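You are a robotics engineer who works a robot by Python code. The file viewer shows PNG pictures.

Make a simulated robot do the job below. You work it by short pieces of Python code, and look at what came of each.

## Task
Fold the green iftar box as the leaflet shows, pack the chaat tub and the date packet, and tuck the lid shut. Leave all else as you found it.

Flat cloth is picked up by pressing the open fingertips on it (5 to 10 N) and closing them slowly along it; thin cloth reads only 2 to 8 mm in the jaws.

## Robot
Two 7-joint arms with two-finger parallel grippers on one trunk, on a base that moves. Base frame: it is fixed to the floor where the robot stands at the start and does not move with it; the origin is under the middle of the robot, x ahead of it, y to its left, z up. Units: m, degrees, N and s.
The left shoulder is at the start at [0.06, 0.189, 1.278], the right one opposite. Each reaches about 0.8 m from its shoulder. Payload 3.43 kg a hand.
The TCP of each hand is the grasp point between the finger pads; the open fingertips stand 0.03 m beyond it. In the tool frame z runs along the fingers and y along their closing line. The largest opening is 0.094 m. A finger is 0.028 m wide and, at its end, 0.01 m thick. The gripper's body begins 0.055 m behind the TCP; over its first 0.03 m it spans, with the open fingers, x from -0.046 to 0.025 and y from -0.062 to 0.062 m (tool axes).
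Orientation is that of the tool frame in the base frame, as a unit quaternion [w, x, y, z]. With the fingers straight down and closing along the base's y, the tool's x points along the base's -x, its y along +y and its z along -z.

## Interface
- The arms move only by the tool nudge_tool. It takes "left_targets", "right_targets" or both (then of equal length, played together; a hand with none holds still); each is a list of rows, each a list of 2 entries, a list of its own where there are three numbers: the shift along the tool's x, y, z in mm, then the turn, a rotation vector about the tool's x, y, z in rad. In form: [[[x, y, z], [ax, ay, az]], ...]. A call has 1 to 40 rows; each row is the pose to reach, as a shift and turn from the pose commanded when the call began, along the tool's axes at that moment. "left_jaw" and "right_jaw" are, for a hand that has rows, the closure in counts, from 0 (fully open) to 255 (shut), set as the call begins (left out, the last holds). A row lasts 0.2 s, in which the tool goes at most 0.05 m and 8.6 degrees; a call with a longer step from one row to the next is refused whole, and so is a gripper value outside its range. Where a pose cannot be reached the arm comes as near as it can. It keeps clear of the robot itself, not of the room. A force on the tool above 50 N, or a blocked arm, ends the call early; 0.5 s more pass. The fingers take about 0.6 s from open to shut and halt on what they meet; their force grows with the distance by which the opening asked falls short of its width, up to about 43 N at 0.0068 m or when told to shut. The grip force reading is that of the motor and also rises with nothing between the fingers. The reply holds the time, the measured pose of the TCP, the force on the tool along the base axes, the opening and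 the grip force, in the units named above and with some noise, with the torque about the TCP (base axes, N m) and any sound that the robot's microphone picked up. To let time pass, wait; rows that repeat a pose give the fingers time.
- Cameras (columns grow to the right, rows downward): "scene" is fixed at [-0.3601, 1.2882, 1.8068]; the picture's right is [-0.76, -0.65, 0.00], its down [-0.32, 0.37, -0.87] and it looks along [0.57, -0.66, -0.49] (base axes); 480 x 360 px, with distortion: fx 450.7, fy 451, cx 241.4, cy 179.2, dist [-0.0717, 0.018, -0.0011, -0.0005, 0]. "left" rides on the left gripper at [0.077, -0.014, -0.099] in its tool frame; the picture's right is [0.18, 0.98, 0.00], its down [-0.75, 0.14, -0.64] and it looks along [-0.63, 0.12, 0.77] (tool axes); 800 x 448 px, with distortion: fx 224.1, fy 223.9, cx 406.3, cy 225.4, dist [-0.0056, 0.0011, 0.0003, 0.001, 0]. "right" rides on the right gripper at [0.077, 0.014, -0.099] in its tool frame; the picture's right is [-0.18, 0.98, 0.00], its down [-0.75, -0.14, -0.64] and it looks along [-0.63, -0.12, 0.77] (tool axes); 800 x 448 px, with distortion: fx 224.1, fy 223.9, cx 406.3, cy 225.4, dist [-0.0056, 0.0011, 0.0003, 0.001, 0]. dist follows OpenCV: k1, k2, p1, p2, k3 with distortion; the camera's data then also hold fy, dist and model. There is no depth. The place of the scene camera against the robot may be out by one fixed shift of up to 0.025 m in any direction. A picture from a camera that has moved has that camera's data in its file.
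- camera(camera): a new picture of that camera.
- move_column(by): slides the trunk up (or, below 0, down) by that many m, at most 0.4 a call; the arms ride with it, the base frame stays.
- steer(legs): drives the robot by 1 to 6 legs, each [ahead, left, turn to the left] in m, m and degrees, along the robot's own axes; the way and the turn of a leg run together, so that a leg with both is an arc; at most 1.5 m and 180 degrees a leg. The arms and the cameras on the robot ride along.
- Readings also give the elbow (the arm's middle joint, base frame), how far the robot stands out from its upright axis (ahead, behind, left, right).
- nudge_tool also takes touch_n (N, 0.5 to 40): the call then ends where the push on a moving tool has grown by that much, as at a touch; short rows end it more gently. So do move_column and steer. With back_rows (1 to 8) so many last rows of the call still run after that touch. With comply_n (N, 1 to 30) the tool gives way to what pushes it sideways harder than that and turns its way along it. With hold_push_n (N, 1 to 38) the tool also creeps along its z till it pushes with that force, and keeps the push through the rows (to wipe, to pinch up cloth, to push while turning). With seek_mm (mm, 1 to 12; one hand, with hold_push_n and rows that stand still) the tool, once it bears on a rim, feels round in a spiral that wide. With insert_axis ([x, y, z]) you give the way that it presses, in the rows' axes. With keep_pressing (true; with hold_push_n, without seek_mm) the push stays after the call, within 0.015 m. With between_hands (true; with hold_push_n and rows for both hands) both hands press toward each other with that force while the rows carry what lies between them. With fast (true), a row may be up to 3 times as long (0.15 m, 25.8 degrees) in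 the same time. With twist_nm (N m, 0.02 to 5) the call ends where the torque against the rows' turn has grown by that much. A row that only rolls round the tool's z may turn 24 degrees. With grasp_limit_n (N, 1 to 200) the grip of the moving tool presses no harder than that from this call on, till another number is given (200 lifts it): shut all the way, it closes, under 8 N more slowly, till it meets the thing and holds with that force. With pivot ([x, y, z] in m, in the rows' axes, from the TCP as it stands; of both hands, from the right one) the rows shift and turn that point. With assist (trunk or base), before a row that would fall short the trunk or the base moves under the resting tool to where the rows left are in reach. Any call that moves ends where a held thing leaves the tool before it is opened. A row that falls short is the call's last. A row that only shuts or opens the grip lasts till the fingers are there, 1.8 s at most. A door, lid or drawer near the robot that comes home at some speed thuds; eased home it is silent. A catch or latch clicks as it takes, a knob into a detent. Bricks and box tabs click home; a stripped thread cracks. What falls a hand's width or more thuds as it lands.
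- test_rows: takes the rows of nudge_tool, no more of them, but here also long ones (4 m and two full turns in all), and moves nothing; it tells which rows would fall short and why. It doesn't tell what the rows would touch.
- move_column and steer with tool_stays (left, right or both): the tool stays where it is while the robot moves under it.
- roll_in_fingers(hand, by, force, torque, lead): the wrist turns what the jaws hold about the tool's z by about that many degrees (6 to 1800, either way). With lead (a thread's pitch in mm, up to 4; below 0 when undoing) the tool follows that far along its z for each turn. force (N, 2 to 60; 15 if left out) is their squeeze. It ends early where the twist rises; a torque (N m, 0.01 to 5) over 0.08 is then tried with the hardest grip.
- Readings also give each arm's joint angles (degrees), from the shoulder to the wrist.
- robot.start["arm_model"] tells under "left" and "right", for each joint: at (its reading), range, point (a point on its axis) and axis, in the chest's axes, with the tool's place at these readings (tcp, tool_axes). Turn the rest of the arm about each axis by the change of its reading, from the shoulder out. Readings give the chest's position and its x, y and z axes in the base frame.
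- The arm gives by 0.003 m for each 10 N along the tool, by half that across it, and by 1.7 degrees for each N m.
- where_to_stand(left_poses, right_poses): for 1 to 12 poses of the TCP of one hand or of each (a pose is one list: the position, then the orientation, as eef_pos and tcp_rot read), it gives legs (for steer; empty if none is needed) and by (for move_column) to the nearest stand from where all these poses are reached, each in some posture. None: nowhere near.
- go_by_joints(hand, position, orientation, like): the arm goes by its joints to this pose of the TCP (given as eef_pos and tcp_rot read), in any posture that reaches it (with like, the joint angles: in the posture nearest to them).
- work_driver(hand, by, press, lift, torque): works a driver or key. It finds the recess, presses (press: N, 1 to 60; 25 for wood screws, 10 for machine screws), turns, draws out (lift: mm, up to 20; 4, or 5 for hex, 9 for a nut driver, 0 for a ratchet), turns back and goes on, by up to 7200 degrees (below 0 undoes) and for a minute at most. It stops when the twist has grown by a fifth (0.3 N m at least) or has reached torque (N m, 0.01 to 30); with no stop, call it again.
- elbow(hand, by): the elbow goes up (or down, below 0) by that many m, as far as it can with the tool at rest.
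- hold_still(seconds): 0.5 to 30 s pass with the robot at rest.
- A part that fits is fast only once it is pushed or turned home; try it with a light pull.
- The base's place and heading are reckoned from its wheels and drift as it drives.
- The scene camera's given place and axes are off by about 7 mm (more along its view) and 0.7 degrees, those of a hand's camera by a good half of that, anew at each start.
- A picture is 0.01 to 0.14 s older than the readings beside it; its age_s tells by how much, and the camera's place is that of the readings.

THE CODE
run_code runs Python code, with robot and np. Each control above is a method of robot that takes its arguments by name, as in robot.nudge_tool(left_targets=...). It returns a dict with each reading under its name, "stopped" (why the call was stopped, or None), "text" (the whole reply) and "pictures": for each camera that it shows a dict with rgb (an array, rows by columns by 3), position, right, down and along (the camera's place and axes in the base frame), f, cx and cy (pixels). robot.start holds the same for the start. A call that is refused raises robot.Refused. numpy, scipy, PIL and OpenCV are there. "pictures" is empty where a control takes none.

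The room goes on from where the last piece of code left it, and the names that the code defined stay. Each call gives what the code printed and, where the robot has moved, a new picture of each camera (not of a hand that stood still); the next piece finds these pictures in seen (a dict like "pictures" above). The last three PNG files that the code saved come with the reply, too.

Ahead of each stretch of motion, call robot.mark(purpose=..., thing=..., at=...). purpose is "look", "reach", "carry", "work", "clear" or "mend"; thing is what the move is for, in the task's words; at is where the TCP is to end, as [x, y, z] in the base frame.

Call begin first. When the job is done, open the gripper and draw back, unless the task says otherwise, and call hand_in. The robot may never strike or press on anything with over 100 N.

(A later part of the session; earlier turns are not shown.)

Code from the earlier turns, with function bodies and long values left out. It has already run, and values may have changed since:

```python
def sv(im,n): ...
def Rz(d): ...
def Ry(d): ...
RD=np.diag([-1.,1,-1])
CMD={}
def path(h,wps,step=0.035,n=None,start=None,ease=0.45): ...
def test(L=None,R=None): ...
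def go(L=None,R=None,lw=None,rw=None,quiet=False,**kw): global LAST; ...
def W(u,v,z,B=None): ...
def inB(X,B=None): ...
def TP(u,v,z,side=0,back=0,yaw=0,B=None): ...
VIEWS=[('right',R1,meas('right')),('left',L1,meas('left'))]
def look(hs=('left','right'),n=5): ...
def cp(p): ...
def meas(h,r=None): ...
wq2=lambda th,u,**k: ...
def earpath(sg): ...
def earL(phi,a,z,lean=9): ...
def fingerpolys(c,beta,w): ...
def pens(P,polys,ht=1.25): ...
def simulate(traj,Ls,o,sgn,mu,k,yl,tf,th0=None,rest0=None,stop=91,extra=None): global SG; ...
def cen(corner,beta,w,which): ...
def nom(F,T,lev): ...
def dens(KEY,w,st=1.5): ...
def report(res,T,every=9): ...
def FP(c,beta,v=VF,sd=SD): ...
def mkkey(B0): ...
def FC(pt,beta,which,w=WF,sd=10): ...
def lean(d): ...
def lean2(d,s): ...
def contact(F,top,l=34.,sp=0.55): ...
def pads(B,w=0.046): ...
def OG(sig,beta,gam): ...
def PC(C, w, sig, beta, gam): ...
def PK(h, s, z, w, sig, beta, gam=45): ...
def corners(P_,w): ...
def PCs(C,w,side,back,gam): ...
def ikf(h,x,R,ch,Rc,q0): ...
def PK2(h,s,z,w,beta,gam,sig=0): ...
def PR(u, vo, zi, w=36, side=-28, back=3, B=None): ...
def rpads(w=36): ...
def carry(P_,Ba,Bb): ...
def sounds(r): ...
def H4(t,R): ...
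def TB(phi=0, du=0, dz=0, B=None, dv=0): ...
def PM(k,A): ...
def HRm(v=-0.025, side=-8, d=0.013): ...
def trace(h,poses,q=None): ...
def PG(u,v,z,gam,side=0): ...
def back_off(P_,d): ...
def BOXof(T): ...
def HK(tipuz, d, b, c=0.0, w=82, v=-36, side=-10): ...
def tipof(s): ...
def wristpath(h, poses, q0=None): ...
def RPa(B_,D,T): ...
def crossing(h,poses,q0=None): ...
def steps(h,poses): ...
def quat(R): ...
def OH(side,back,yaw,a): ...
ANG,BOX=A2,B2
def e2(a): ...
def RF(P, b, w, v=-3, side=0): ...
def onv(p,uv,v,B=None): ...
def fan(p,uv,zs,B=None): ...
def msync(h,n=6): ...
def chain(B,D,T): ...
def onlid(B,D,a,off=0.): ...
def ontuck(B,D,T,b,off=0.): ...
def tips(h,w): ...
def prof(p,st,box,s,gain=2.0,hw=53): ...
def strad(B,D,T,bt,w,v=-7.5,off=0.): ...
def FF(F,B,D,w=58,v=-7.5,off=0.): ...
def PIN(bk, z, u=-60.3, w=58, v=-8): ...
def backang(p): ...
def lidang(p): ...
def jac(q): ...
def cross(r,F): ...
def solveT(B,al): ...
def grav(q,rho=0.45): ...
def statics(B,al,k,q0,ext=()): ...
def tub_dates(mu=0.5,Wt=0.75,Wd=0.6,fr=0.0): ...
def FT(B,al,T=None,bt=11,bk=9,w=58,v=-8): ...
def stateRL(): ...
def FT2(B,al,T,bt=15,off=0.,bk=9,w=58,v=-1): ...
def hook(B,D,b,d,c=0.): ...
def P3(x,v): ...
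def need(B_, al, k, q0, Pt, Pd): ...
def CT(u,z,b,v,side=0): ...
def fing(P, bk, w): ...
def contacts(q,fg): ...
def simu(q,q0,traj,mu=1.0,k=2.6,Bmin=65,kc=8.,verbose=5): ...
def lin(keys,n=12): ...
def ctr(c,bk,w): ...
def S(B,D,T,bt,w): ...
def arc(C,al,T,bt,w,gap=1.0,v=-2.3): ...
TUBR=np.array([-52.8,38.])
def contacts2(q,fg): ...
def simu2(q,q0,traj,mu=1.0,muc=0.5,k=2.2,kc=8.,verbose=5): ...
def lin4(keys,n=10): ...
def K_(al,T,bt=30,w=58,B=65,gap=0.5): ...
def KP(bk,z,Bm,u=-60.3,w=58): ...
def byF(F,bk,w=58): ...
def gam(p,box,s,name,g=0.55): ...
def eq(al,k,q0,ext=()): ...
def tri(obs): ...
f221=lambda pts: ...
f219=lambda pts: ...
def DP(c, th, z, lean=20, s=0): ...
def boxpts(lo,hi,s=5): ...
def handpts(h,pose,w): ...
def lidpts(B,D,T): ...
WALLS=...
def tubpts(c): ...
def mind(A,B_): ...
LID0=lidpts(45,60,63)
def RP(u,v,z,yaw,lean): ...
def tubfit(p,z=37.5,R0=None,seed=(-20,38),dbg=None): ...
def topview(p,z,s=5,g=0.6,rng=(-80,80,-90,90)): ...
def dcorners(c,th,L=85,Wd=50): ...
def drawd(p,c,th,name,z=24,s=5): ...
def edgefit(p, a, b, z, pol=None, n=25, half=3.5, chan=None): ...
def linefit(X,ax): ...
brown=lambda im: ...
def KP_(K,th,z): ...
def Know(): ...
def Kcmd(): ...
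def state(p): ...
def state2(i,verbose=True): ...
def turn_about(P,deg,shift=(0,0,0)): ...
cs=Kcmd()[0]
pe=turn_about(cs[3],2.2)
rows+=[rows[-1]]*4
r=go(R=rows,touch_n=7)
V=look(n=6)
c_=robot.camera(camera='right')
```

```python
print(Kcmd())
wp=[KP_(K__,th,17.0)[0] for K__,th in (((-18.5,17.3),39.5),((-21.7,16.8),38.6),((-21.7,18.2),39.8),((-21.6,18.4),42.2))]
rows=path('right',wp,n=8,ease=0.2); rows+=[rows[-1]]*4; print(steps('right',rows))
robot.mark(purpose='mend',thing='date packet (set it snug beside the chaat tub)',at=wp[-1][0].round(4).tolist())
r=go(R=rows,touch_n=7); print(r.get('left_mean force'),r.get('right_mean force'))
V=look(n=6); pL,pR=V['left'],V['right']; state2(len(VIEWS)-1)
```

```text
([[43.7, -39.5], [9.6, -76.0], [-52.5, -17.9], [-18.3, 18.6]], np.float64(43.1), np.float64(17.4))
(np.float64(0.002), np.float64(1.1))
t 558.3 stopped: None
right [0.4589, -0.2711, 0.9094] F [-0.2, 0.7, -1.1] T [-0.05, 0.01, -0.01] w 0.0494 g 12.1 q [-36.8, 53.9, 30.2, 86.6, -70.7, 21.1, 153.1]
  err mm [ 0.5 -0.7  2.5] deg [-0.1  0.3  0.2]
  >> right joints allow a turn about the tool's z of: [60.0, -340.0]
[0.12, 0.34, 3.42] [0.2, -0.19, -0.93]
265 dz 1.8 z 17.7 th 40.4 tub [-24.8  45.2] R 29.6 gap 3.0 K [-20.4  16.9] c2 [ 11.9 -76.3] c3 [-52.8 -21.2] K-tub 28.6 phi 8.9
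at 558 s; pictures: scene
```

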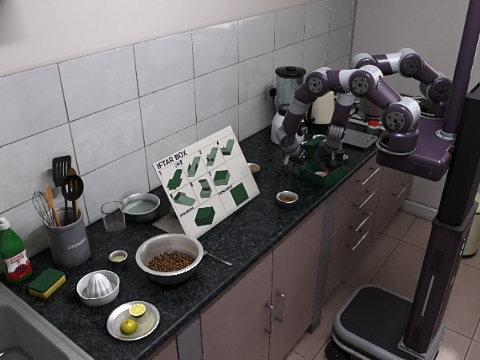

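```python
cs=Kcmd()[0]
pe=turn_about(cs[1],1.1,(0,-0.15,-0.8))
rows=path('right',[pe],n=3,ease=0.3); rows+=[rows[-1]]*4
robot.mark(purpose='mend',thing='date packet (set it snug beside the chaat tub)',at=pe[0].round(4).tolist())
r=go(R=rows,touch_n=7); print(r.get('left_mean force'),r.get('right_mean force'))
V=look(n=6); pL,pR=V['left'],V['right']; state2(len(VIEWS)-1)
```

```text
t 559.9 stopped: None
right [0.4594, -0.2709, 0.9093] F [-0.1, -0.3, -0.8] T [-0.02, -0.03, 0.06] w 0.0494 g 12.0 q [-36.9, 54.2, 29.9, 86.5, -69.7, 21.3, 153.2]
  err mm [-1.1 -2.4  1.8] deg [-0.   0.   0.2]
  >> right joints allow a turn about the tool's z of: [50.0, -330.0]
[0.4, 0.78, 3.55] [-0.09, -0.73, -0.96]
267 dz 0.1 z 17.9 th 42.2 tub [-23.1  45.4] R 29.8 gap 4.7 K [-18.5  17.4] c2 [ 10.9 -76.7] c3 [-52.1 -19.6] K-tub 28.3 phi 9.3
at 560 s; pictures: scene
```

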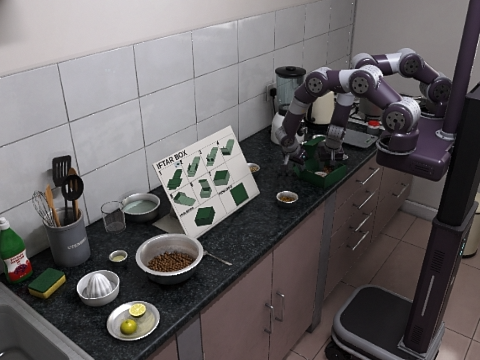

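```python
def RQ(u,v,z,yaw,lean,ldir=0):
    R=Rz(BOX['a'])@Rz(-ldir)@Ry(-lean)@Rz(ldir)@Rz(yaw)@RD; return W(u/1000,v/1000,z/1000)-R[:,2]*0.03,R
t,R_=CMD['right']; c0=inB(t+0.03*R_[:,2])*1000; print(c0,Kcmd())
wr=[RQ(c0[0]-4.5,c0[1]+4,35,-43,20,43),RQ(-12,-26,55,-36,22,30),RQ(-30,-24,88,-15,21,12),RQ(-36,-14,135,25,15,0),RQ(-18,-5,172,70,8,0),RQ(0,-4,183,90,6,0)]
Rr=[CMD['right']]*2+path('right',wr,n=21,ease=0.35)
t,R_=CMD['left']; cl=inB(t+0.03*R_[:,2]); print(cl*1000)
wl=[TP(cl[0],cl[1]+0.004,cl[2]+0.010,35,0,-90),TP(0.075,0.105,0.070,36,0,-90),TP(0.110,0.112,0.058,38,0,-90)]
Ll=[CMD['left']]*6+path('left',wl,n=9); Ll+=[Ll[-1]]*(len(Rr)-len(Ll))
print(steps('right',Rr),steps('left',Ll))
for i,(l_,r_) in enumerate(zip(Ll,Rr)):
    A,B_=handpts('left',l_,0),handpts('right',r_,57)
    print(i,(inB(l_[0]+0.03*l_[1][:,2])*1000).round(),(inB(r_[0]+0.03*r_[1][:,2])*1000).round(),'LR',mind(A,B_),'L-lid',mind(A,LID0),'R-lid',mind(B_,LID0),'R-wall',mind(B_,WALLS),'R-tub',mind(B_,tubpts((-24,45))))
test(L=Ll,R=Rr)
```

```text
[ -2.07324634 -32.24795473  16.2       ] ([[42.1, -39.5], [7.8, -75.9], [-54.1, -17.6], [-19.8, 18.8]], np.float64(43.3), np.float64(16.2))
[50.04864702 75.11184396 50.65037359]
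(np.float64(0.024), np.float64(7.7)) (np.float64(0.012), np.float64(0.7))
0 [50. 75. 51.] [ -2. -32.  16.] LR 26.3 L-lid 13.8 R-lid 5.1 R-wall 4.8 R-tub 14.8
1 [50. 75. 51.] [ -2. -32.  16.] LR 26.3 L-lid 13.8 R-lid 5.1 R-wall 4.8 R-tub 14.8
2 [50. 75. 51.] [ -7. -28.  39.] LR 26.8 L-lid 13.8 R-lid 2.2 R-wall 8.0 R-tub 15.3
3 [50. 75. 51.] [-11. -26.  52.] LR 30.0 L-lid 13.8 R-lid 2.2 R-wall 9.9 R-tub 14.9
4 [50. 75. 51.] [-16. -26.  63.] LR 37.9 L-lid 13.8 R-lid 6.0 R-wall 10.7 R-tub 21.4
5 [50. 75. 51.] [-23. -25.  73.] LR 45.1 L-lid 13.8 R-lid 15.6 R-wall 13.6 R-tub 30.8
6 [50. 77. 57.] [-28. -25.  82.] LR 53.2 L-lid 15.8 R-lid 28.9 R-wall 22.1 R-tub 40.2
7 [51. 83. 63.] [-31. -24.  92.] LR 61.7 L-lid 21.9 R-lid 39.4 R-wall 32.5 R-tub 49.3
8 [57. 91. 67.] [-32. -22. 101.] LR 70.5 L-lid 27.9 R-lid 49.0 R-wall 43.6 R-tub 58.0
9 [65. 99. 69.] [-33. -20. 111.] LR 78.0 L-lid 24.0 R-lid 59.1 R-wall 50.4 R-tub 66.6
10 [ 75. 105.  70.] [-34. -18. 119.] LR 88.1 L-lid 23.1 R-lid 52.3 R-wall 57.8 R-tub 75.3
11 [ 86. 108.  68.] [-35. -16. 128.] LR 101.6 L-lid 24.7 R-lid 46.3 R-wall 65.5 R-tub 83.9
12 [ 96. 110.  65.] [-36. -14. 136.] LR 117.0 L-lid 26.9 R-lid 41.0 R-wall 73.0 R-tub 92.2
13 [104. 112.  61.] [-36. -12. 143.] LR 131.8 L-lid 28.0 R-lid 35.1 R-wall 80.1 R-tub 99.9
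14 [110. 112.  58.] [-34. -10. 149.] LR 138.6 L-lid 28.7 R-lid 28.6 R-wall 87.0 R-tub 106.9
15 [110. 112.  58.] [-31.  -8. 156.] LR 139.8 L-lid 28.7 R-lid 22.0 R-wall 93.4 R-tub 113.2
16 [110. 112.  58.] [-27.  -7. 161.] LR 140.0 L-lid 28.7 R-lid 16.3 R-wall 99.5 R-tub 118.9
17 [110. 112.  58.] [-23.  -6. 167.] LR 140.4 L-lid 28.7 R-lid 12.6 R-wall 105.1 R-tub 124.1
18 [110. 112.  58.] [-19.  -5. 171.] LR 137.1 L-lid 28.7 R-lid 12.0 R-wall 110.1 R-tub 128.6
19 [110. 112.  58.] [-15.  -5. 175.] LR 133.3 L-lid 28.7 R-lid 13.6 R-wall 114.5 R-tub 132.6
20 [110. 112.  58.] [-10.  -4. 178.] LR 129.7 L-lid 28.7 R-lid 15.7 R-wall 118.5 R-tub 135.9
21 [110. 112.  58.] [ -5.  -4. 181.] LR 126.2 L-lid 28.7 R-lid 17.5 R-wall 122.2 R-tub 138.8
22 [110. 112.  58.] [  0.  -4. 183.] LR 123.2 L-lid 28.7 R-lid 19.1 R-wall 125.5 R-tub 141.2
every row is in reach
at 560 s; pictures: scene
```

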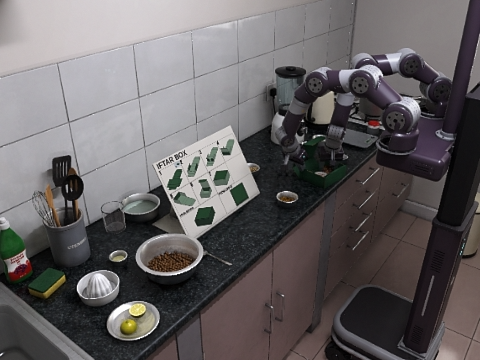

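```python
wr=[RQ(c0[0]-5,c0[1]+4,34,-43,20,43),RQ(-14,-26,54,-36,23,30),RQ(-31,-24,88,-15,22,12),RQ(-36,-14,135,25,17,0),RQ(-18,-5,172,70,14,0),RQ(0,-4,185,90,13,0)]
Rr=[CMD['right']]*3+[RQ(c0[0]-1.6,c0[1]+1.4,22,-43.3,20,43)]; Rr+=path('right',wr,n=20,ease=0.2,start=Rr[-1])
Ll=[CMD['left']]*7+path('left',wl,n=9); Ll+=[Ll[-1]]*(len(Rr)-len(Ll))
print(steps('right',Rr),steps('left',Ll))
robot.mark(purpose='reach',thing='iftar box lid',at=Rr[-1][0].round(4).tolist())
r=go(L=Ll,R=Rr,rw=0.056,grasp_limit_n=200)
V=look(n=8); pL,pR=V['left'],V['right']
print(inB(cp(pR)['position'])*1000)
sv(topview(pR,38.5,5,g=0.55)[0],'a.png'); sv(prof(pL,(45,60,63),(0,0,800,448),1.6,1.6),'b.png')
print(tubfit(pR,38.5,seed=(-22,44)),linefit(edgefit(pR,(-57.8,-70),(-57.8,70),54,pol=1),0))
```

```text
(np.float64(0.023), np.float64(7.5)) (np.float64(0.012), np.float64(0.7))
t 565.4 stopped: None
left [0.5871, -0.1215, 0.9464] F [0.0, 0.3, -0.2] T [-0.02, 0.02, 0.02] w 0.0 g 33.1 q [7.3, 68.5, 21.5, 55.1, 46.9, 54.9, -137.5]
right [0.4646, -0.251, 1.0769] F [0.6, 0.1, -0.8] T [-0.01, 0.01, 0.0] w 0.0565 g 0.1 q [-32.7, 44.8, -12.4, 125.9, -34.7, 13.7, -18.9]
  err mm [-0.3 -0.2  1.5] deg [ 0.1 -0.1 -0.1]
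  err mm [ 0.6 -0.8 -0.6] deg [0.1 0.3 0.1]
  >> left joints allow a turn about the tool's z of: [30.0, -310.0]
  >> right joints allow a turn about the tool's z of: [190.0, -150.0]
[-42.6410842  -78.81532321 305.69790254]
(array([-24.6,  47.3,  29.8]), 0.62) (np.float64(-60.38), np.float64(1.03))
at 565 s; pictures: scene, right, left, a.png, b.png
```

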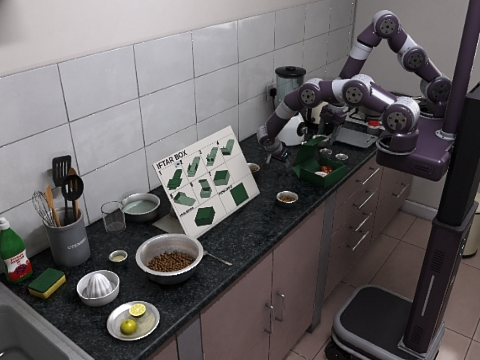

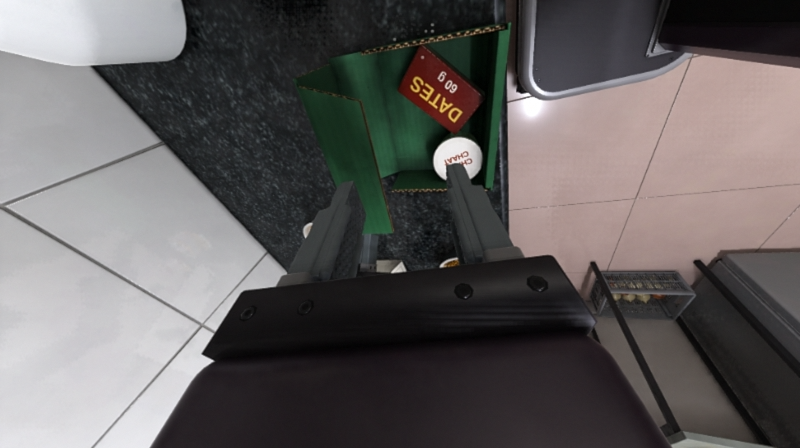

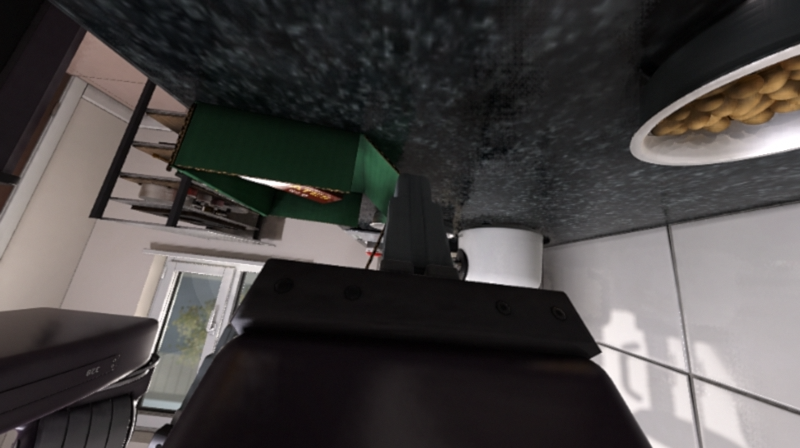

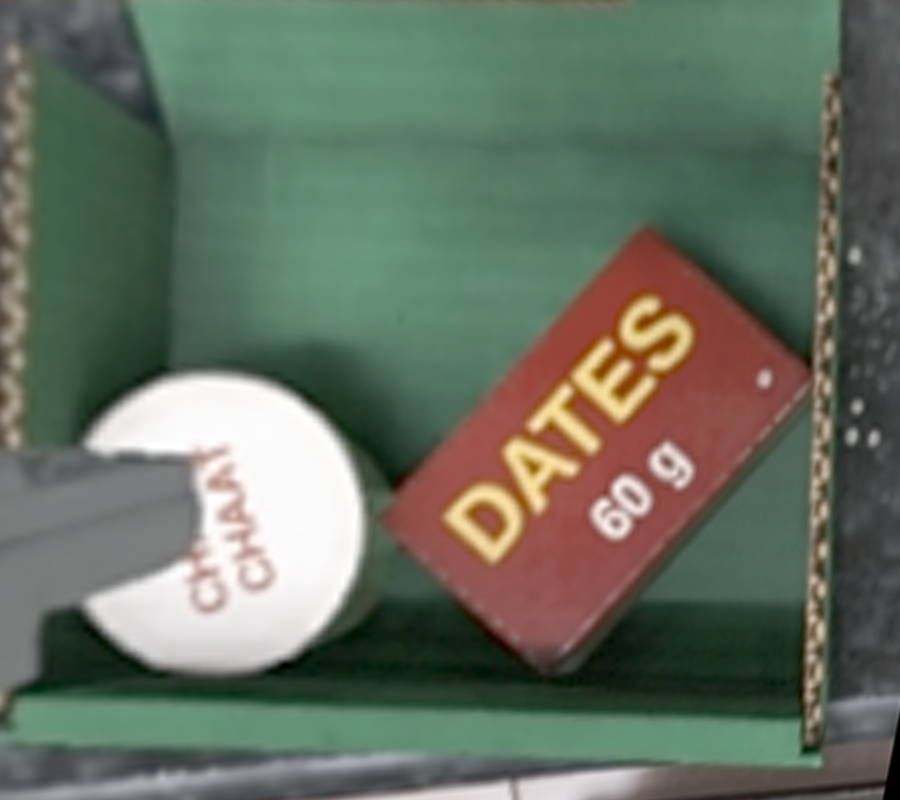

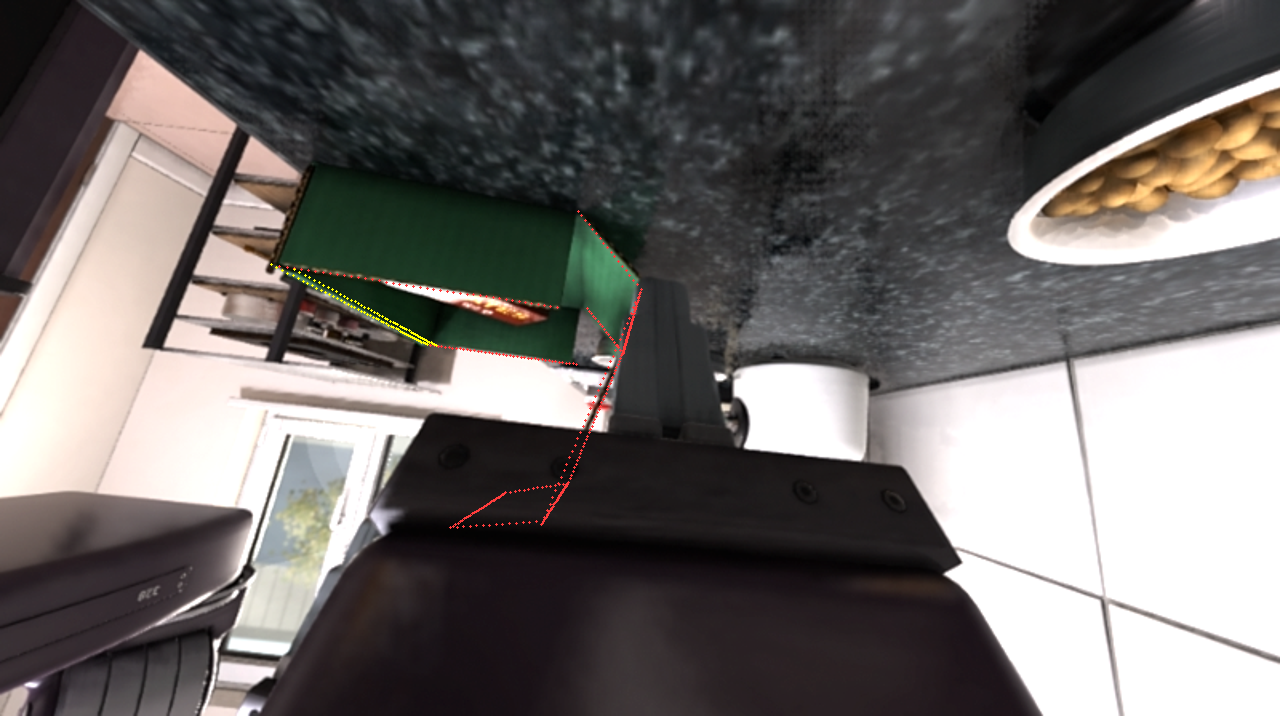

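```python
BOX_560=dict(BOX); BOX['c']=W(-0.0010,0.0006,0)[:2]; BOX['a']=BOX['a']-0.4
TUBR[:]=(-53,38.5)
keysA=[((62,186),10,76,30),((86,166),7,76,30),(onlid(45,60,22,4),5,76,30),(onlid(50,64.5,24),4,76,30),(onlid(56,70,27),2,76,30),(onlid(61,75.5,29),-1,76,30),(onlid(65,81,31),-4,76,30),((14,97),-5,76,30)]
c=np.array(keysA[-1][0])-38*e2(-5)
keysB=[ctr(c,-5,58)+(30,),K_(27,66,31,58,gap=0),K_(24.5,76,31,58),K_(22,84,31,58),K_(19,83,31),K_(16.5,75,31),KP(21,57,65)]
for kk in keysA+keysB: print(np.round(kk[0],1),kk[1:],(kk[0]-kk[2]*e2(kk[1])).round(1))
for mu in (0.6,):
    print('mu',mu); simu2((45,60,63),(45,60,63),lin4(keysA+keysB,14),mu=mu,verbose=7)
```

```text
[ 62 186] (10, 76, 30) [-12.8 172.8]
[ 86 166] (7, 76, 30) [ 10.6 156.7]
[ 83.7 137.4] (5, 76, 30) [  8.  130.8]
[ 61.4 132.3] (4, 76, 30) [-14.4 126.9]
[ 41.4 123.4] (2, 76, 30) [-34.6 120.8]
[ 25.4 113.1] (-1, 76, 30) [-50.6 114.4]
[ 13.8 101.7] (-4, 76, 30) [-62. 107.]
[14 97] (-5, 76, 30) [-61.7 103.6]
[ 5.  97.8] (-5, 58, 30) [-52.7 102.8]
[13.2 89.9] (3.4, 58, 65) [-44.7  86.5]
[15.2 85.5] (8.5, 58, 65) [-42.2  76.9]
[17.2 80.8] (11.9, 58, 65) [-39.6  68.8]
[15.2 77.2] (14.8, 58, 65) [-40.9  62.4]
[10.6 75. ] (16.3, 58, 65) [-45.1  58.7]
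[-6.2 80. ] (21, 58, 65) [-60.3  59.2]
mu 0.6
0 [ 62. 186.] 10.0 76 F [-13. 173.] q [44.  61.3 63.3] al 74.7 tip [ 28. 166.] {}
7 [ 74. 176.] 8.5 76 F [ -1. 165.] q [44.  61.3 63.3] al 74.7 tip [ 28. 166.] {}
14 [ 86. 166.] 7.0 76 F [ 11. 157.] q [44.  61.3 63.3] al 74.7 tip [ 28. 166.] {}
21 [ 84.9 151.7] 6.0 76 F [  9. 144.] q [44.  61.3 63.3] al 74.7 tip [ 28. 166.] {}
28 [ 83.7 137.4] 5.0 76 F [  8. 131.] q [44.  61.3 63.3] al 74.7 tip [ 28. 166.] {}
35 [ 72.6 134.8] 4.5 76 F [ -3. 129.] q [45.9 63.2 63.3] al 71.0 tip [ 19. 162.] {'00lid': (0.0, 101)}
42 [ 61.4 132.3] 4.0 76 F [-14. 127.] q [48.7 66.2 63.3] al 65.2 tip [  5. 154.] {'00lid': (0.1, 100)}
49 [ 51.4 127.8] 3.0 76 F [-25. 124.] q [51.2 69.3 63.3] al 59.4 tip [ -8. 145.] {'00lid': (0.2, 99)}
56 [ 41.4 123.4] 2.0 76 F [-35. 121.] q [53.9 72.5 63.3] al 53.6 tip [-20. 135.] {'00lid': (0.2, 98)}
63 [ 33.4 118.3] 0.5 76 F [-43. 118.] q [56.  75.7 63.3] al 48.4 tip [-29. 125.] {'00lid': (0.3, 97)}
70 [ 25.4 113.1] -1.0 76 F [-51. 114.] q [58.3 78.5 63.3] al 43.2 tip [-38. 115.] {'00lid': (0.3, 96)}
77 [ 19.6 107.4] -2.5 76 F [-56. 111.] q [59.7 81.8 63.3] al 38.5 tip [-44. 104.] {'00lid': (0.4, 96)}
84 [ 13.8 101.7] -4.0 76 F [-62. 107.] q [61.6 84.6 63.3] al 33.8 tip [-50.  94.] {'00lid': (0.5, 95)}
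91 [13.9 99.3] -4.5 76 F [-62. 105.] q [61.6 85.8 63.3] al 32.6 tip [-51.  91.] {'00lid': (0.5, 94)}
98 [14. 97.] -5.0 76 F [-62. 104.] q [61.8 86.7 63.3] al 31.5 tip [-52.  88.] {'00lid': (0.5, 92)}
105 [ 9.5 97.4] -5.0 67 F [-57. 103.] q [66.2 83.3 63.2] al 30.5 tip [-56.  87.] {'00lid': (0.5, 92)}
112 [ 5.  97.8] -5.0 58 F [-53. 103.] q [70.2 80.2 63.2] al 29.6 tip [-60.  87.] {'00lid': (0.4, 92)}
119 [ 9.1 93.8] -0.8 58 F [-49.  95.] q [64.4 87.3 63.2] al 28.3 tip [-56.  81.] {'00lid': (0.5, 92)}
126 [13.2 89.9] 3.4 58 F [-45.  86.] q [65.  87.7 66.9] al 27.3 tip [-55.  77.] {'00lid': (0.5, 86), '10tuck': (0.2, 32)}
133 [14.2 87.7] 6.0 58 F [-43.  82.] q [65.  88.8 72.1] al 26.2 tip [-53.  71.] {'10tuck': (0.5, 32)}
140 [15.2 85.5] 8.5 58 F [-42.  77.] q [64.9 90.1 76.9] al 25.0 tip [-50.  65.] {'10tuck': (0.8, 32)}
147 [16.2 83.2] 10.2 58 F [-41.  73.] q [64.9 91.3 80.9] al 23.8 tip [-48.  60.] {'10tuck': (1.1, 32)}
154 [17.2 80.8] 11.9 58 F [-40.  69.] q [64.9 92.6 84.6] al 22.5 tip [-45.  56.] {'10tuck': (1.3, 32)}
161 [16.2 79. ] 13.4 58 F [-40.  66.] q [64.9 94.1 84.2] al 21.1 tip [-46.  52.] {'10tuck': (1.3, 32)}
168 [15.2 77.2] 14.8 58 F [-41.  62.] q [64.9 95.5 83.7] al 19.6 tip [-46.  49.] {'10tuck': (1.2, 32)}
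175 [12.9 76.1] 15.6 58 F [-43.  61.] q [64.9 96.7 80.1] al 18.4 tip [-49.  48.] {'10tuck': (1.0, 32)}
182 [10.6 75. ] 16.3 58 F [-45.  59.] q [65.  97.9 76.3] al 17.1 tip [-52.  46.] {'10tuck': (0.8, 32)}
189 [ 2.2 77.5] 18.6 58 F [-53.  59.] q [70.1 92.8 75. ] al 17.0 tip [-57.  48.] {'00lid': (1.0, 87), 'walltip': (0.6, 48)}
196 [-6.2 80. ] 21.0 58 F [-60.  59.] q [69.2 93.8 73.9] al 16.9 tip [-57.  48.] {'00lid': (0.4, 96), 'walltip': (0.4, 48)}
at 565 s; pictures: none, as the robot has not moved
```

```python
vv=-4
wr=[RF(P_,b,76,vv) for P_,b,_,_ in keysA[:-2]]+[RF((15.5,103),-3.5,76,vv),RF((13,96.5),-5,76,vv)]
Rr=path('right',wr,n=18,ease=0.3)
wl=[TP(0.122,0.085,0.046,38,0,-90),TP(0.120,0.040,0.031,38,0,-90)]
Ll=[CMD['left']]*12+path('left',wl,n=6)
print(steps('right',Rr),steps('left',Ll))
for i in (11,13,15,17): print(i,mind(handpts('left',Ll[i],0),handpts('right',Rr[i],76)),mind(handpts('left',Ll[i],0),lidpts(*{11:(54,72,63),13:(57,77,63),15:(60,83,63),17:(62,87,63)}[i])))
robot.mark(purpose='work',thing='iftar box lid (fold it down)',at=Rr[-1][0].round(4).tolist())
r=go(L=Ll,R=Rr,rw=0.076)
V=look(n=4); pL,pR=V['left'],V['right']; print(tips('right',0.076),tips('left',0))
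sv(prof(pL,(62,87,63),(0,0,800,448),1.6,1.6),'a.png'); sv(prof(pR,(62,87,63),(150,0,650,330),2.6,1.6),'b.png')
```

```text
(np.float64(0.011), np.float64(1.6)) (np.float64(0.016), np.float64(0.2))
11 105.0 32.2
13 89.4 19.0
15 66.4 19.2
17 45.8 12.9
t 569.5 stopped: None
left [0.5937, -0.1932, 0.9193] F [-0.1, 0.1, 0.1] T [0.03, 0.02, 0.0] w 0.0 g 33.2 q [-1.1, 73.8, 20.9, 50.7, 51.5, 51.3, -133.6]
right [0.4492, -0.2473, 0.9947] F [-0.4, 0.0, 0.0] T [0.03, -0.01, -0.01] w 0.0754 g 0.2 q [-28.6, 58.9, -8.8, 111.7, 8.1, 22.4, -63.5]
  err mm [2.2 0.4 1.9] deg [0.1 0.  0.3]
  err mm [ 0.4 -1.3  2.3] deg [0.3 0.2 0.1]
  >> left joints allow a turn about the tool's z of: [40.0, -310.0]
  >> right joints allow a turn about the tool's z of: [230.0, -100.0]
[array([13.4, -5. , 98.7]), array([-62.3,  -5.2, 105.5])] [array([122.3,  40.6,  32.9]), array([122.3,  40.6,  32.9])]
at 569 s; pictures: scene, right, left, a.png, b.png
```

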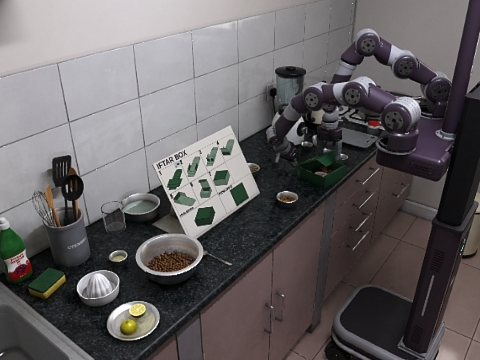

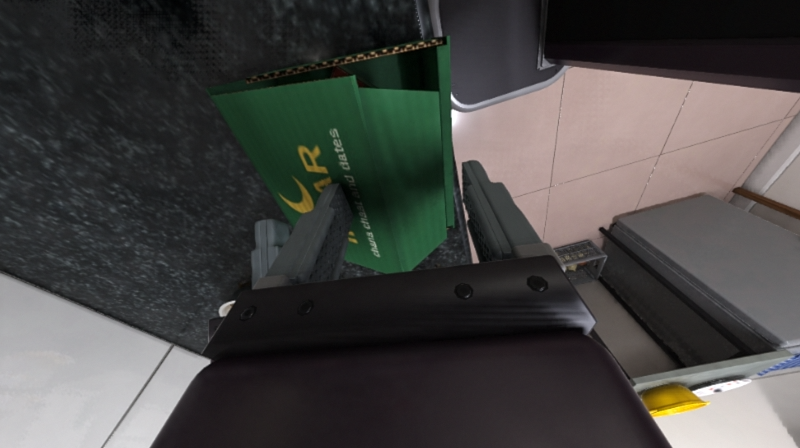

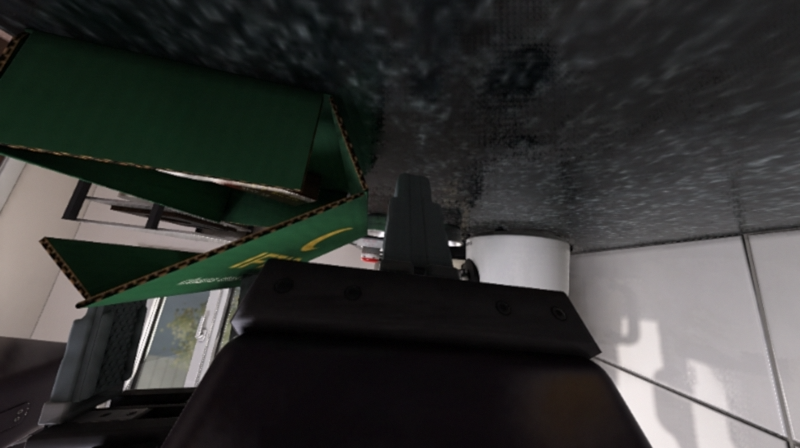

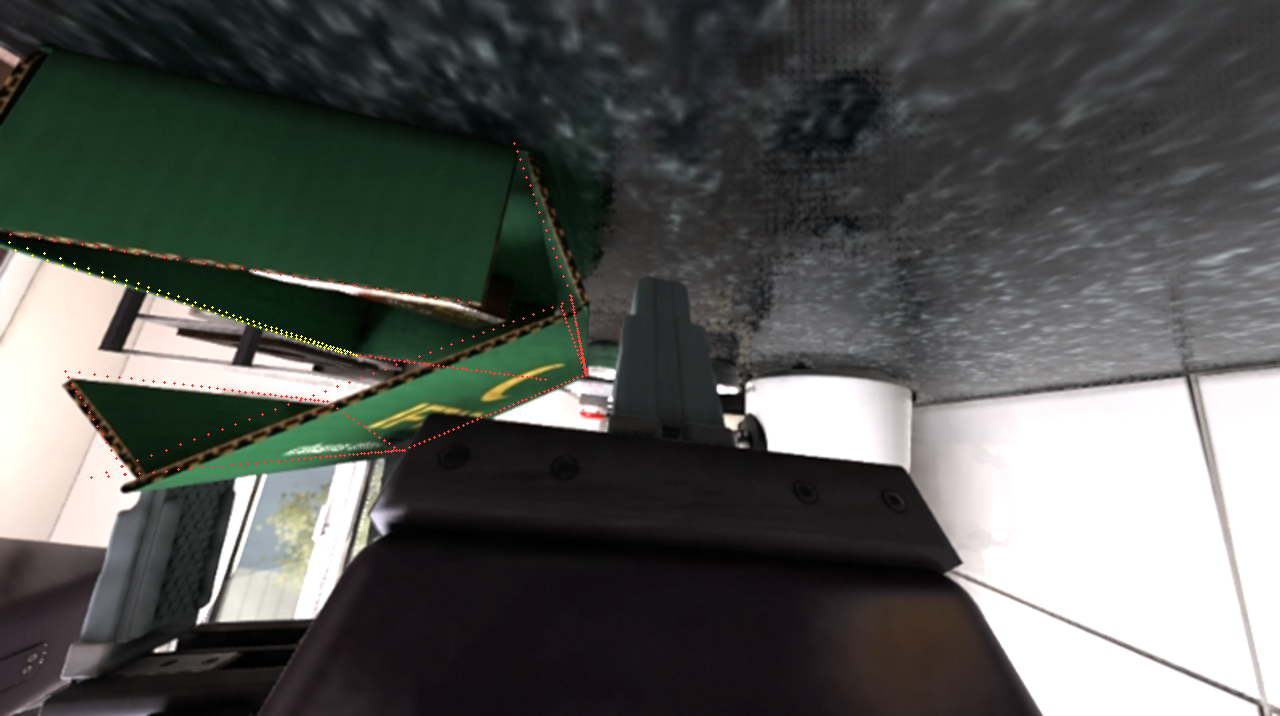

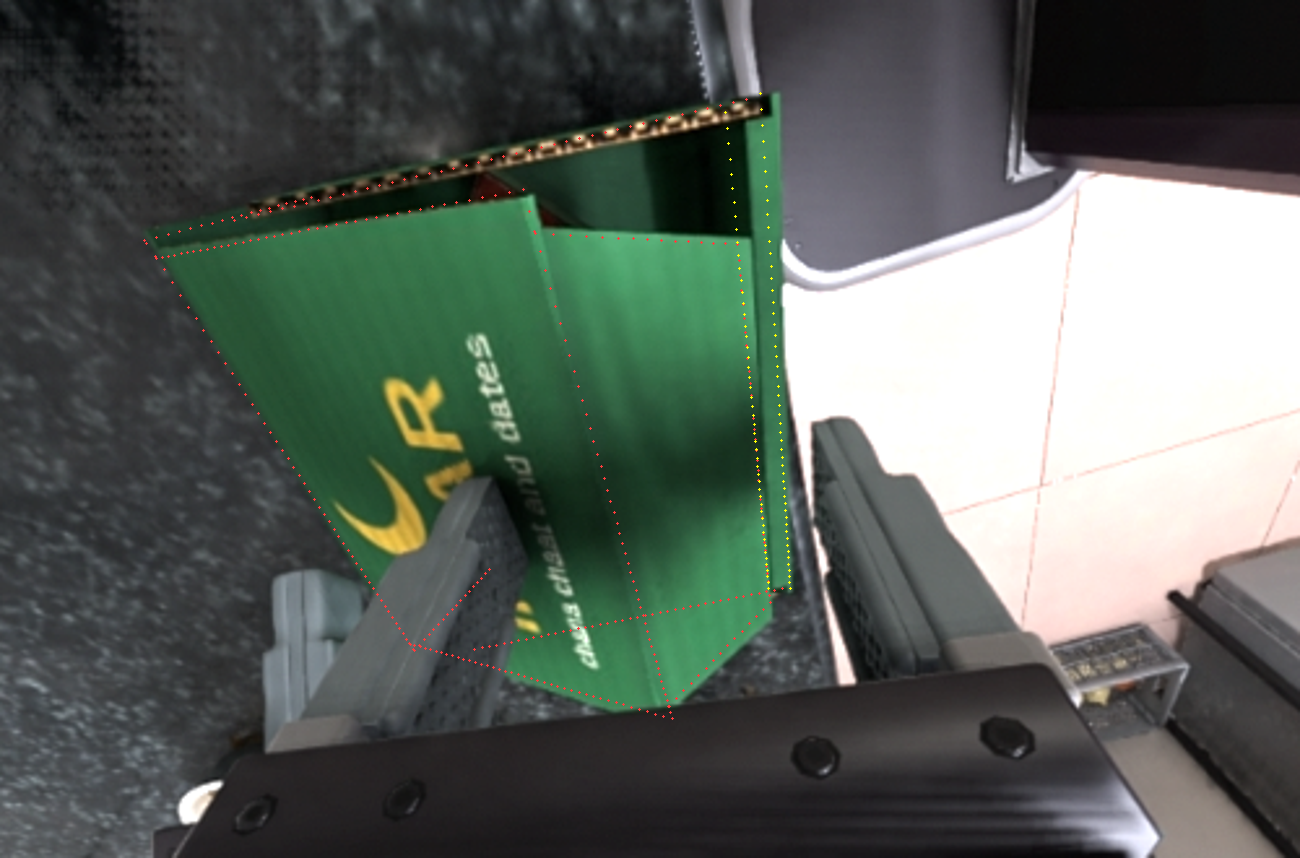

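```python
f=linefit(edgefit(pR,(-59.5,-73),(-59.5,-62),54,pol=1,n=8),0); print('inner (right end)',edgefit(pR,(-59.5,-73),(-59.5,-62),54,pol=1,n=5).round(1).tolist())
print('outer',linefit(edgefit(pR,(-68,-70),(-68,10),54,pol=1,n=20,half=3),0))
pts=(np.array([(748,122),(779,95),(783,400),(791,588),(150,228),(412,645)])+0.5)/2.6-0.5+np.array([150,0])
print(fan(pR,pts[:4],[54])); print(inB(cp(pR)['position'])*1000)
print('right wall top',fan(pR,(np.array([(255,210),(500,160),(760,105)])+0.5)/2.6-0.5+np.array([150,0]),[54]))
print('left cam: hinge',onv(pL,[(521/1.6,151/1.6),(585/1.6,305/1.6),(124/1.6,489/1.6),(68/1.6,384/1.6)],76.7),onv(pL,[(124/1.6,489/1.6)],72.5),onv(pL,[(68/1.6,384/1.6)],58),'front foot',onv(pL,[(44/1.6,52/1.6)],77.7))
```

```text
inner (right end) [[-62.2, -73.0], [-62.3, -70.2], [-62.5, -67.5], [-62.3, -64.8], [-62.5, -62.0]]
outer (np.float64(-70.08), np.float64(-0.76))
[[[-63.2, -72.1, 54.0], [-70.9, -75.8, 54.0], [-67.9, -0.8, 54.0], [-67.0, 78.2, 54.0]]]
[-28.25951451 -79.44494837 230.74139065]
right wall top [[[58.7, -77.4, 54.0], [-2.8, -75.8, 54.0], [-66.3, -74.7, 54.0]]]
left cam: hinge [[ 69.4   2.6]
 [ 96.9  50.7]
 [ -1.3 112.5]
 [-21.   90.2]] [[ -5.6 113.5]] [[-43.9  90.7]] front foot [[-59.5   2.1]]
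at 569 s; pictures: none, as the robot has not moved
```

```python
BOX_569=dict(BOX); BOX['c']=W(-0.0022,0,0)[:2]; BOX['a']=BOX['a']-1.3
print(inB(CMD['right'][0]+0.03*CMD['right'][1][:,2])*1000, tips('right',0.076))
# the pictures tie the box to the measured pose; split the difference with the commanded one in z
g=meas('right'); CMD['right']=(np.r_[g[0][:2],(g[0][2]+CMD['right'][0][2])/2],CMD['right'][1])
vv=-5
wr=[RF(P_,b,58,vv) for P_,b,_,_ in keysB[1:-1]]+[byF((-53,60.3),18),PIN(21,57,-60.6,58,vv)]
Rr=[CMD['right']]*2+path('right',wr,n=15,ease=0.3)
Ll=path('left',[TP(0.116,0.014,0.024,38,0,-90),TP(0.108,0.001,0.022,38,0,-90)],n=5); Ll+=[Ll[-1]]*(len(Rr)-len(Ll))
print(steps('right',Rr),steps('left',Ll))
robot.mark(purpose='work',thing='lid tuck flap of the iftar box',at=Rr[-1][0].round(4).tolist())
r=go(L=Ll,R=Rr,rw=0.058)
V=look(n=4); pL,pR=V['left'],V['right']; print(tips('right',0.058),tips('left',0)); b_=backang(pL)[0]; print(b_)
sv(prof(pL,tuple(solveT(b_,17)),(0,0,800,448),1.6,1.6),'a.png'); sv(prof(pR,tuple(solveT(b_,17)),(150,0,650,330),2.6,1.6),'b.png')
```

```text
[-22.5588179   -4.51296102  99.81191822] [array([15.7, -4.7, 98.7]), array([-60. ,  -6.5, 105.5])]
(np.float64(0.009), np.float64(2.0)) (np.float64(0.011), np.float64(0.5))
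t 573.1 stopped: None
left [0.5769, -0.2338, 0.9082] F [-0.3, -1.1, 0.0] T [-0.01, -0.01, 0.05] w 0.0 g 33.5 q [-5.9, 73.7, 23.2, 51.2, 55.1, 48.4, -134.8]
right [0.4216, -0.2441, 0.9604] F [0.7, 0.3, 0.7] T [-0.02, -0.02, 0.05] w 0.0577 g 0.0 q [-41.3, 22.6, 64.8, 80.8, -100.9, 15.3, 57.3]
  err mm [ 0.9  1.2 -0.2] deg [0.  0.2 0.1]
  err mm [-1.3 -0.1  1.3] deg [0.5 0.2 0.2]
  >> left joints allow a turn about the tool's z of: [40.0, -310.0]
  >> right joints allow a turn about the tool's z of: [160.0, -270.0]
[array([-7.8, -5. , 80.9]), array([-62.1,  -5. ,  60.4])] [array([108.7,   2.3,  21.8]), array([108.7,   2.3,  21.8])]
68.3
at 573 s; pictures: scene, right, left, a.png, b.png
```

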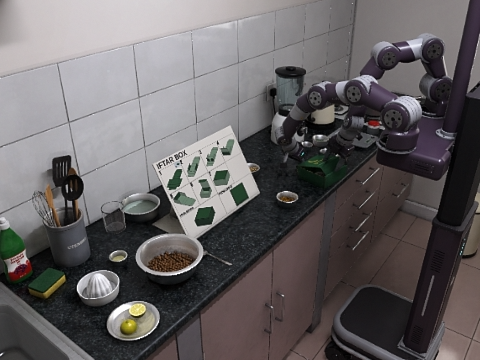

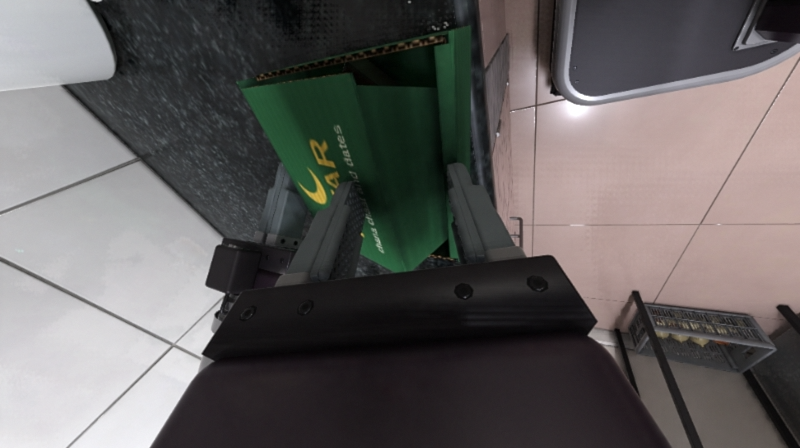

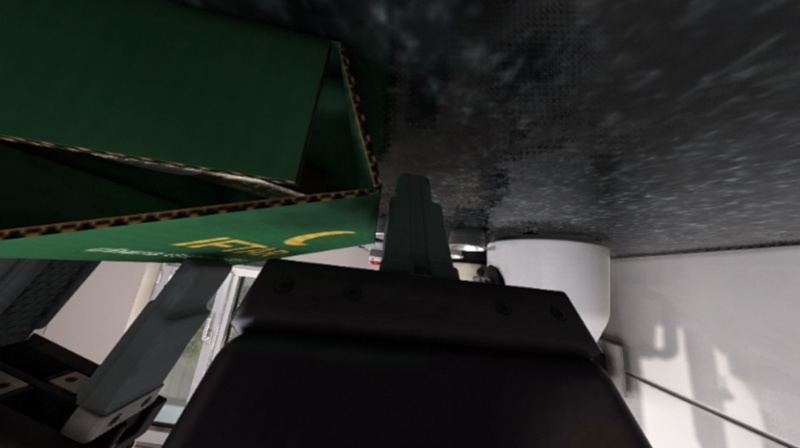

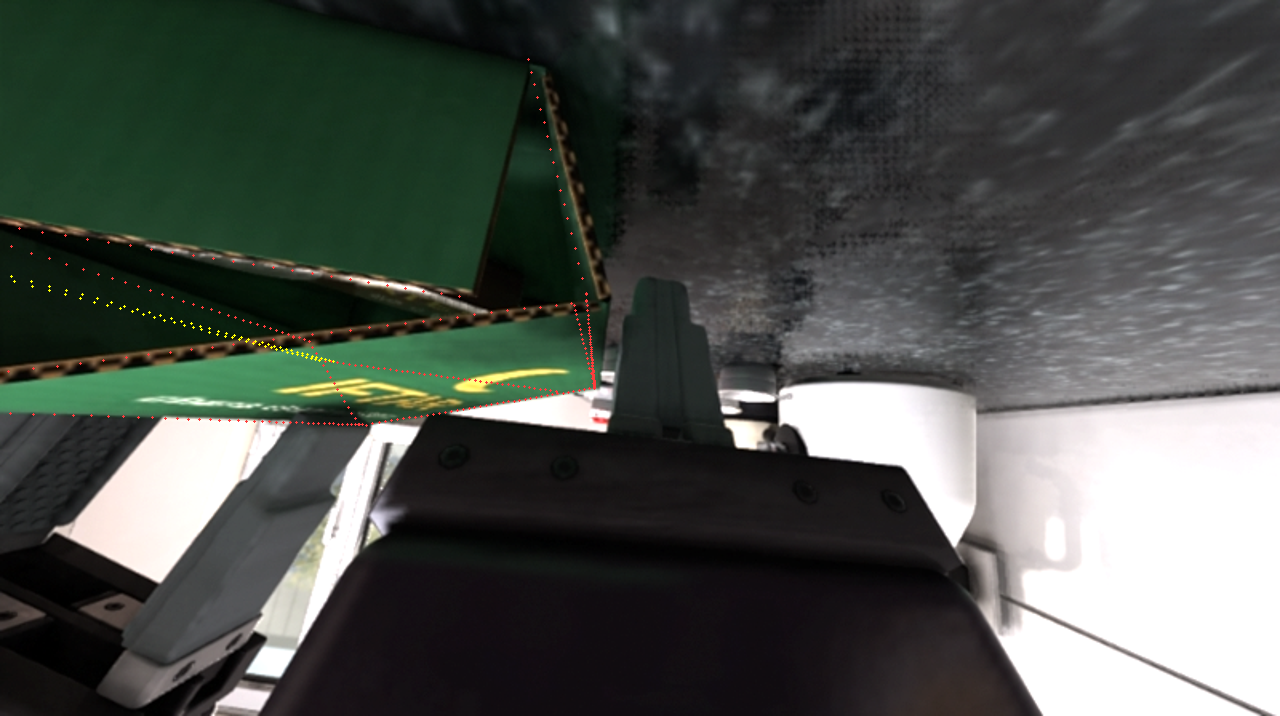

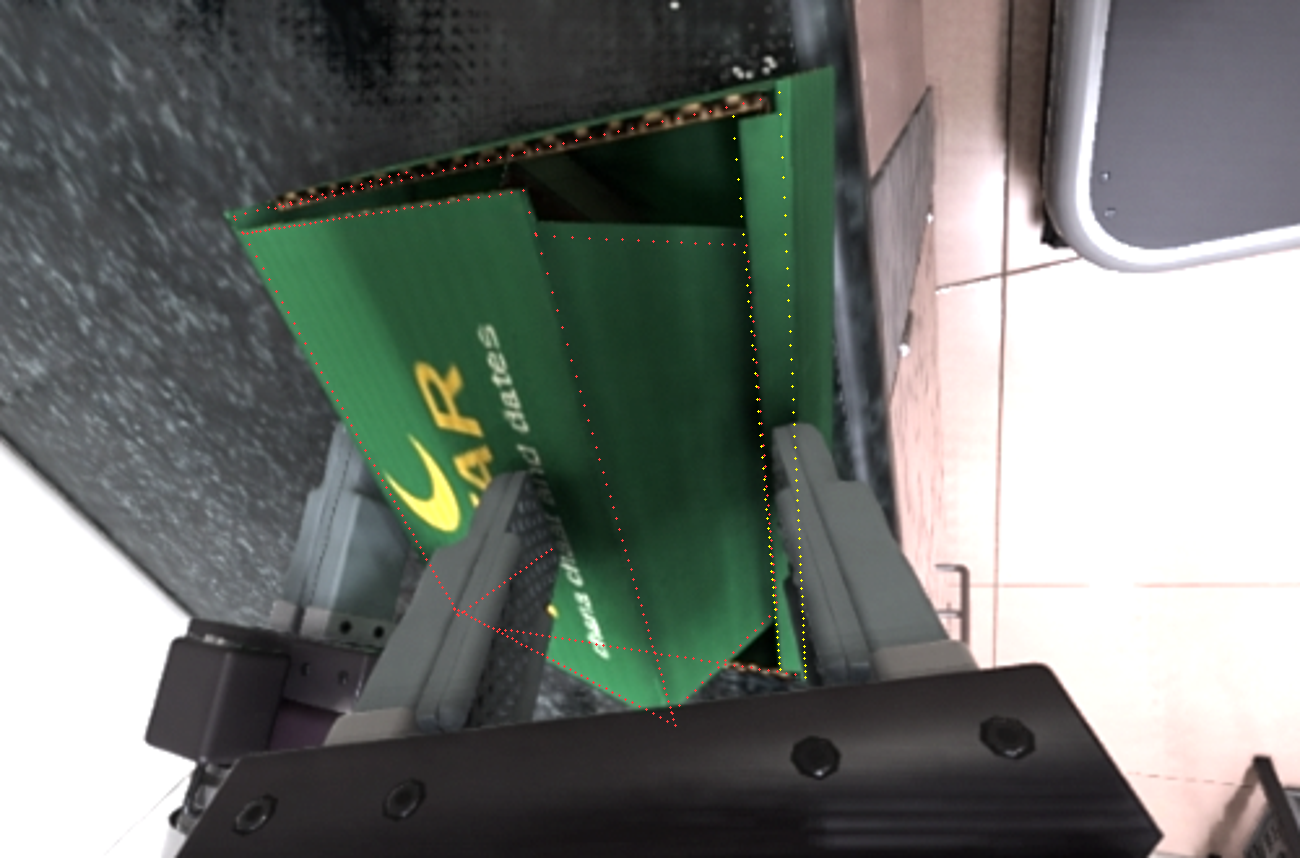

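```python
pe=PIN(21,50.6,-59.4,58,vv)
robot.mark(purpose='work',thing='iftar box lid (steady the front wall)',at=pe[0].round(4).tolist())
rows=path('right',[pe],n=3); rows+=[rows[-1]]*2
r=go(R=rows,touch_n=14); print(r.get('right_mean force'),tips('right',0.058))
if not r['stopped'] and r['right_mean force'][2]>3.0:
    pl=TP(0.0822,0.002,0.0225,38,0,-90)
    robot.mark(purpose='work',thing='iftar box lid (back wall upright)',at=pl[0].round(4).tolist())
    rows=path('left',[pl],n=7); rows+=[rows[-1]]*2
    r=go(L=rows,touch_n=9); print(r.get('left_mean force'),r.get('right_mean force'),tips('left',0),tips('right',0.058))
V=look(n=3); pL,pR=V['left'],V['right']; b_=backang(pL)[0]; print(b_)
sv(prof(pL,tuple(solveT(b_,16.5)),(0,0,800,448),1.6,1.6),'a.png'); sv(prof(pR,tuple(solveT(b_,16.5)),(150,0,650,330),2.6,1.6),'b.png')
```

```text
t 574.3 stopped: None
right [0.4221, -0.2444, 0.9572] F [-1.1, 1.4, 9.1] T [-0.04, 0.18, -0.02] w 0.0574 g 0.0 q [-40.7, 23.5, 64.7, 80.2, -101.0, 14.9, 56.9]
  err mm [-2.1 -0.3  3.3] deg [0.5 0.6 0.3]
  >> right joints allow a turn about the tool's z of: [160.0, -270.0]
[-1.06, 1.42, 8.23] [array([-7.5, -5.1, 76.8]), array([-61.9,  -5.3,  56.6])]
t 576.3 stopped: None
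left [0.5512, -0.2309, 0.9094] F [3.1, -1.4, -0.7] T [0.01, 0.0, 0.0] w 0.0 g 33.2 q [-5.8, 69.8, 24.9, 59.7, 60.1, 45.0, -142.1]
  err mm [ 0.8  0.5 -0.4] deg [0.1 0.1 0.2]
  >> left joints allow a turn about the tool's z of: [30.0, -320.0]
[2.6, -1.88, 0.09] [-1.77, 1.92, 8.05] [array([83. ,  2.6, 22.1]), array([83. ,  2.6, 22.1])] [array([-8.3, -4.9, 75.8]), array([-62.7,  -5. ,  55.8])]
90.6
at 576 s; pictures: scene, right, left, a.png, b.png
```

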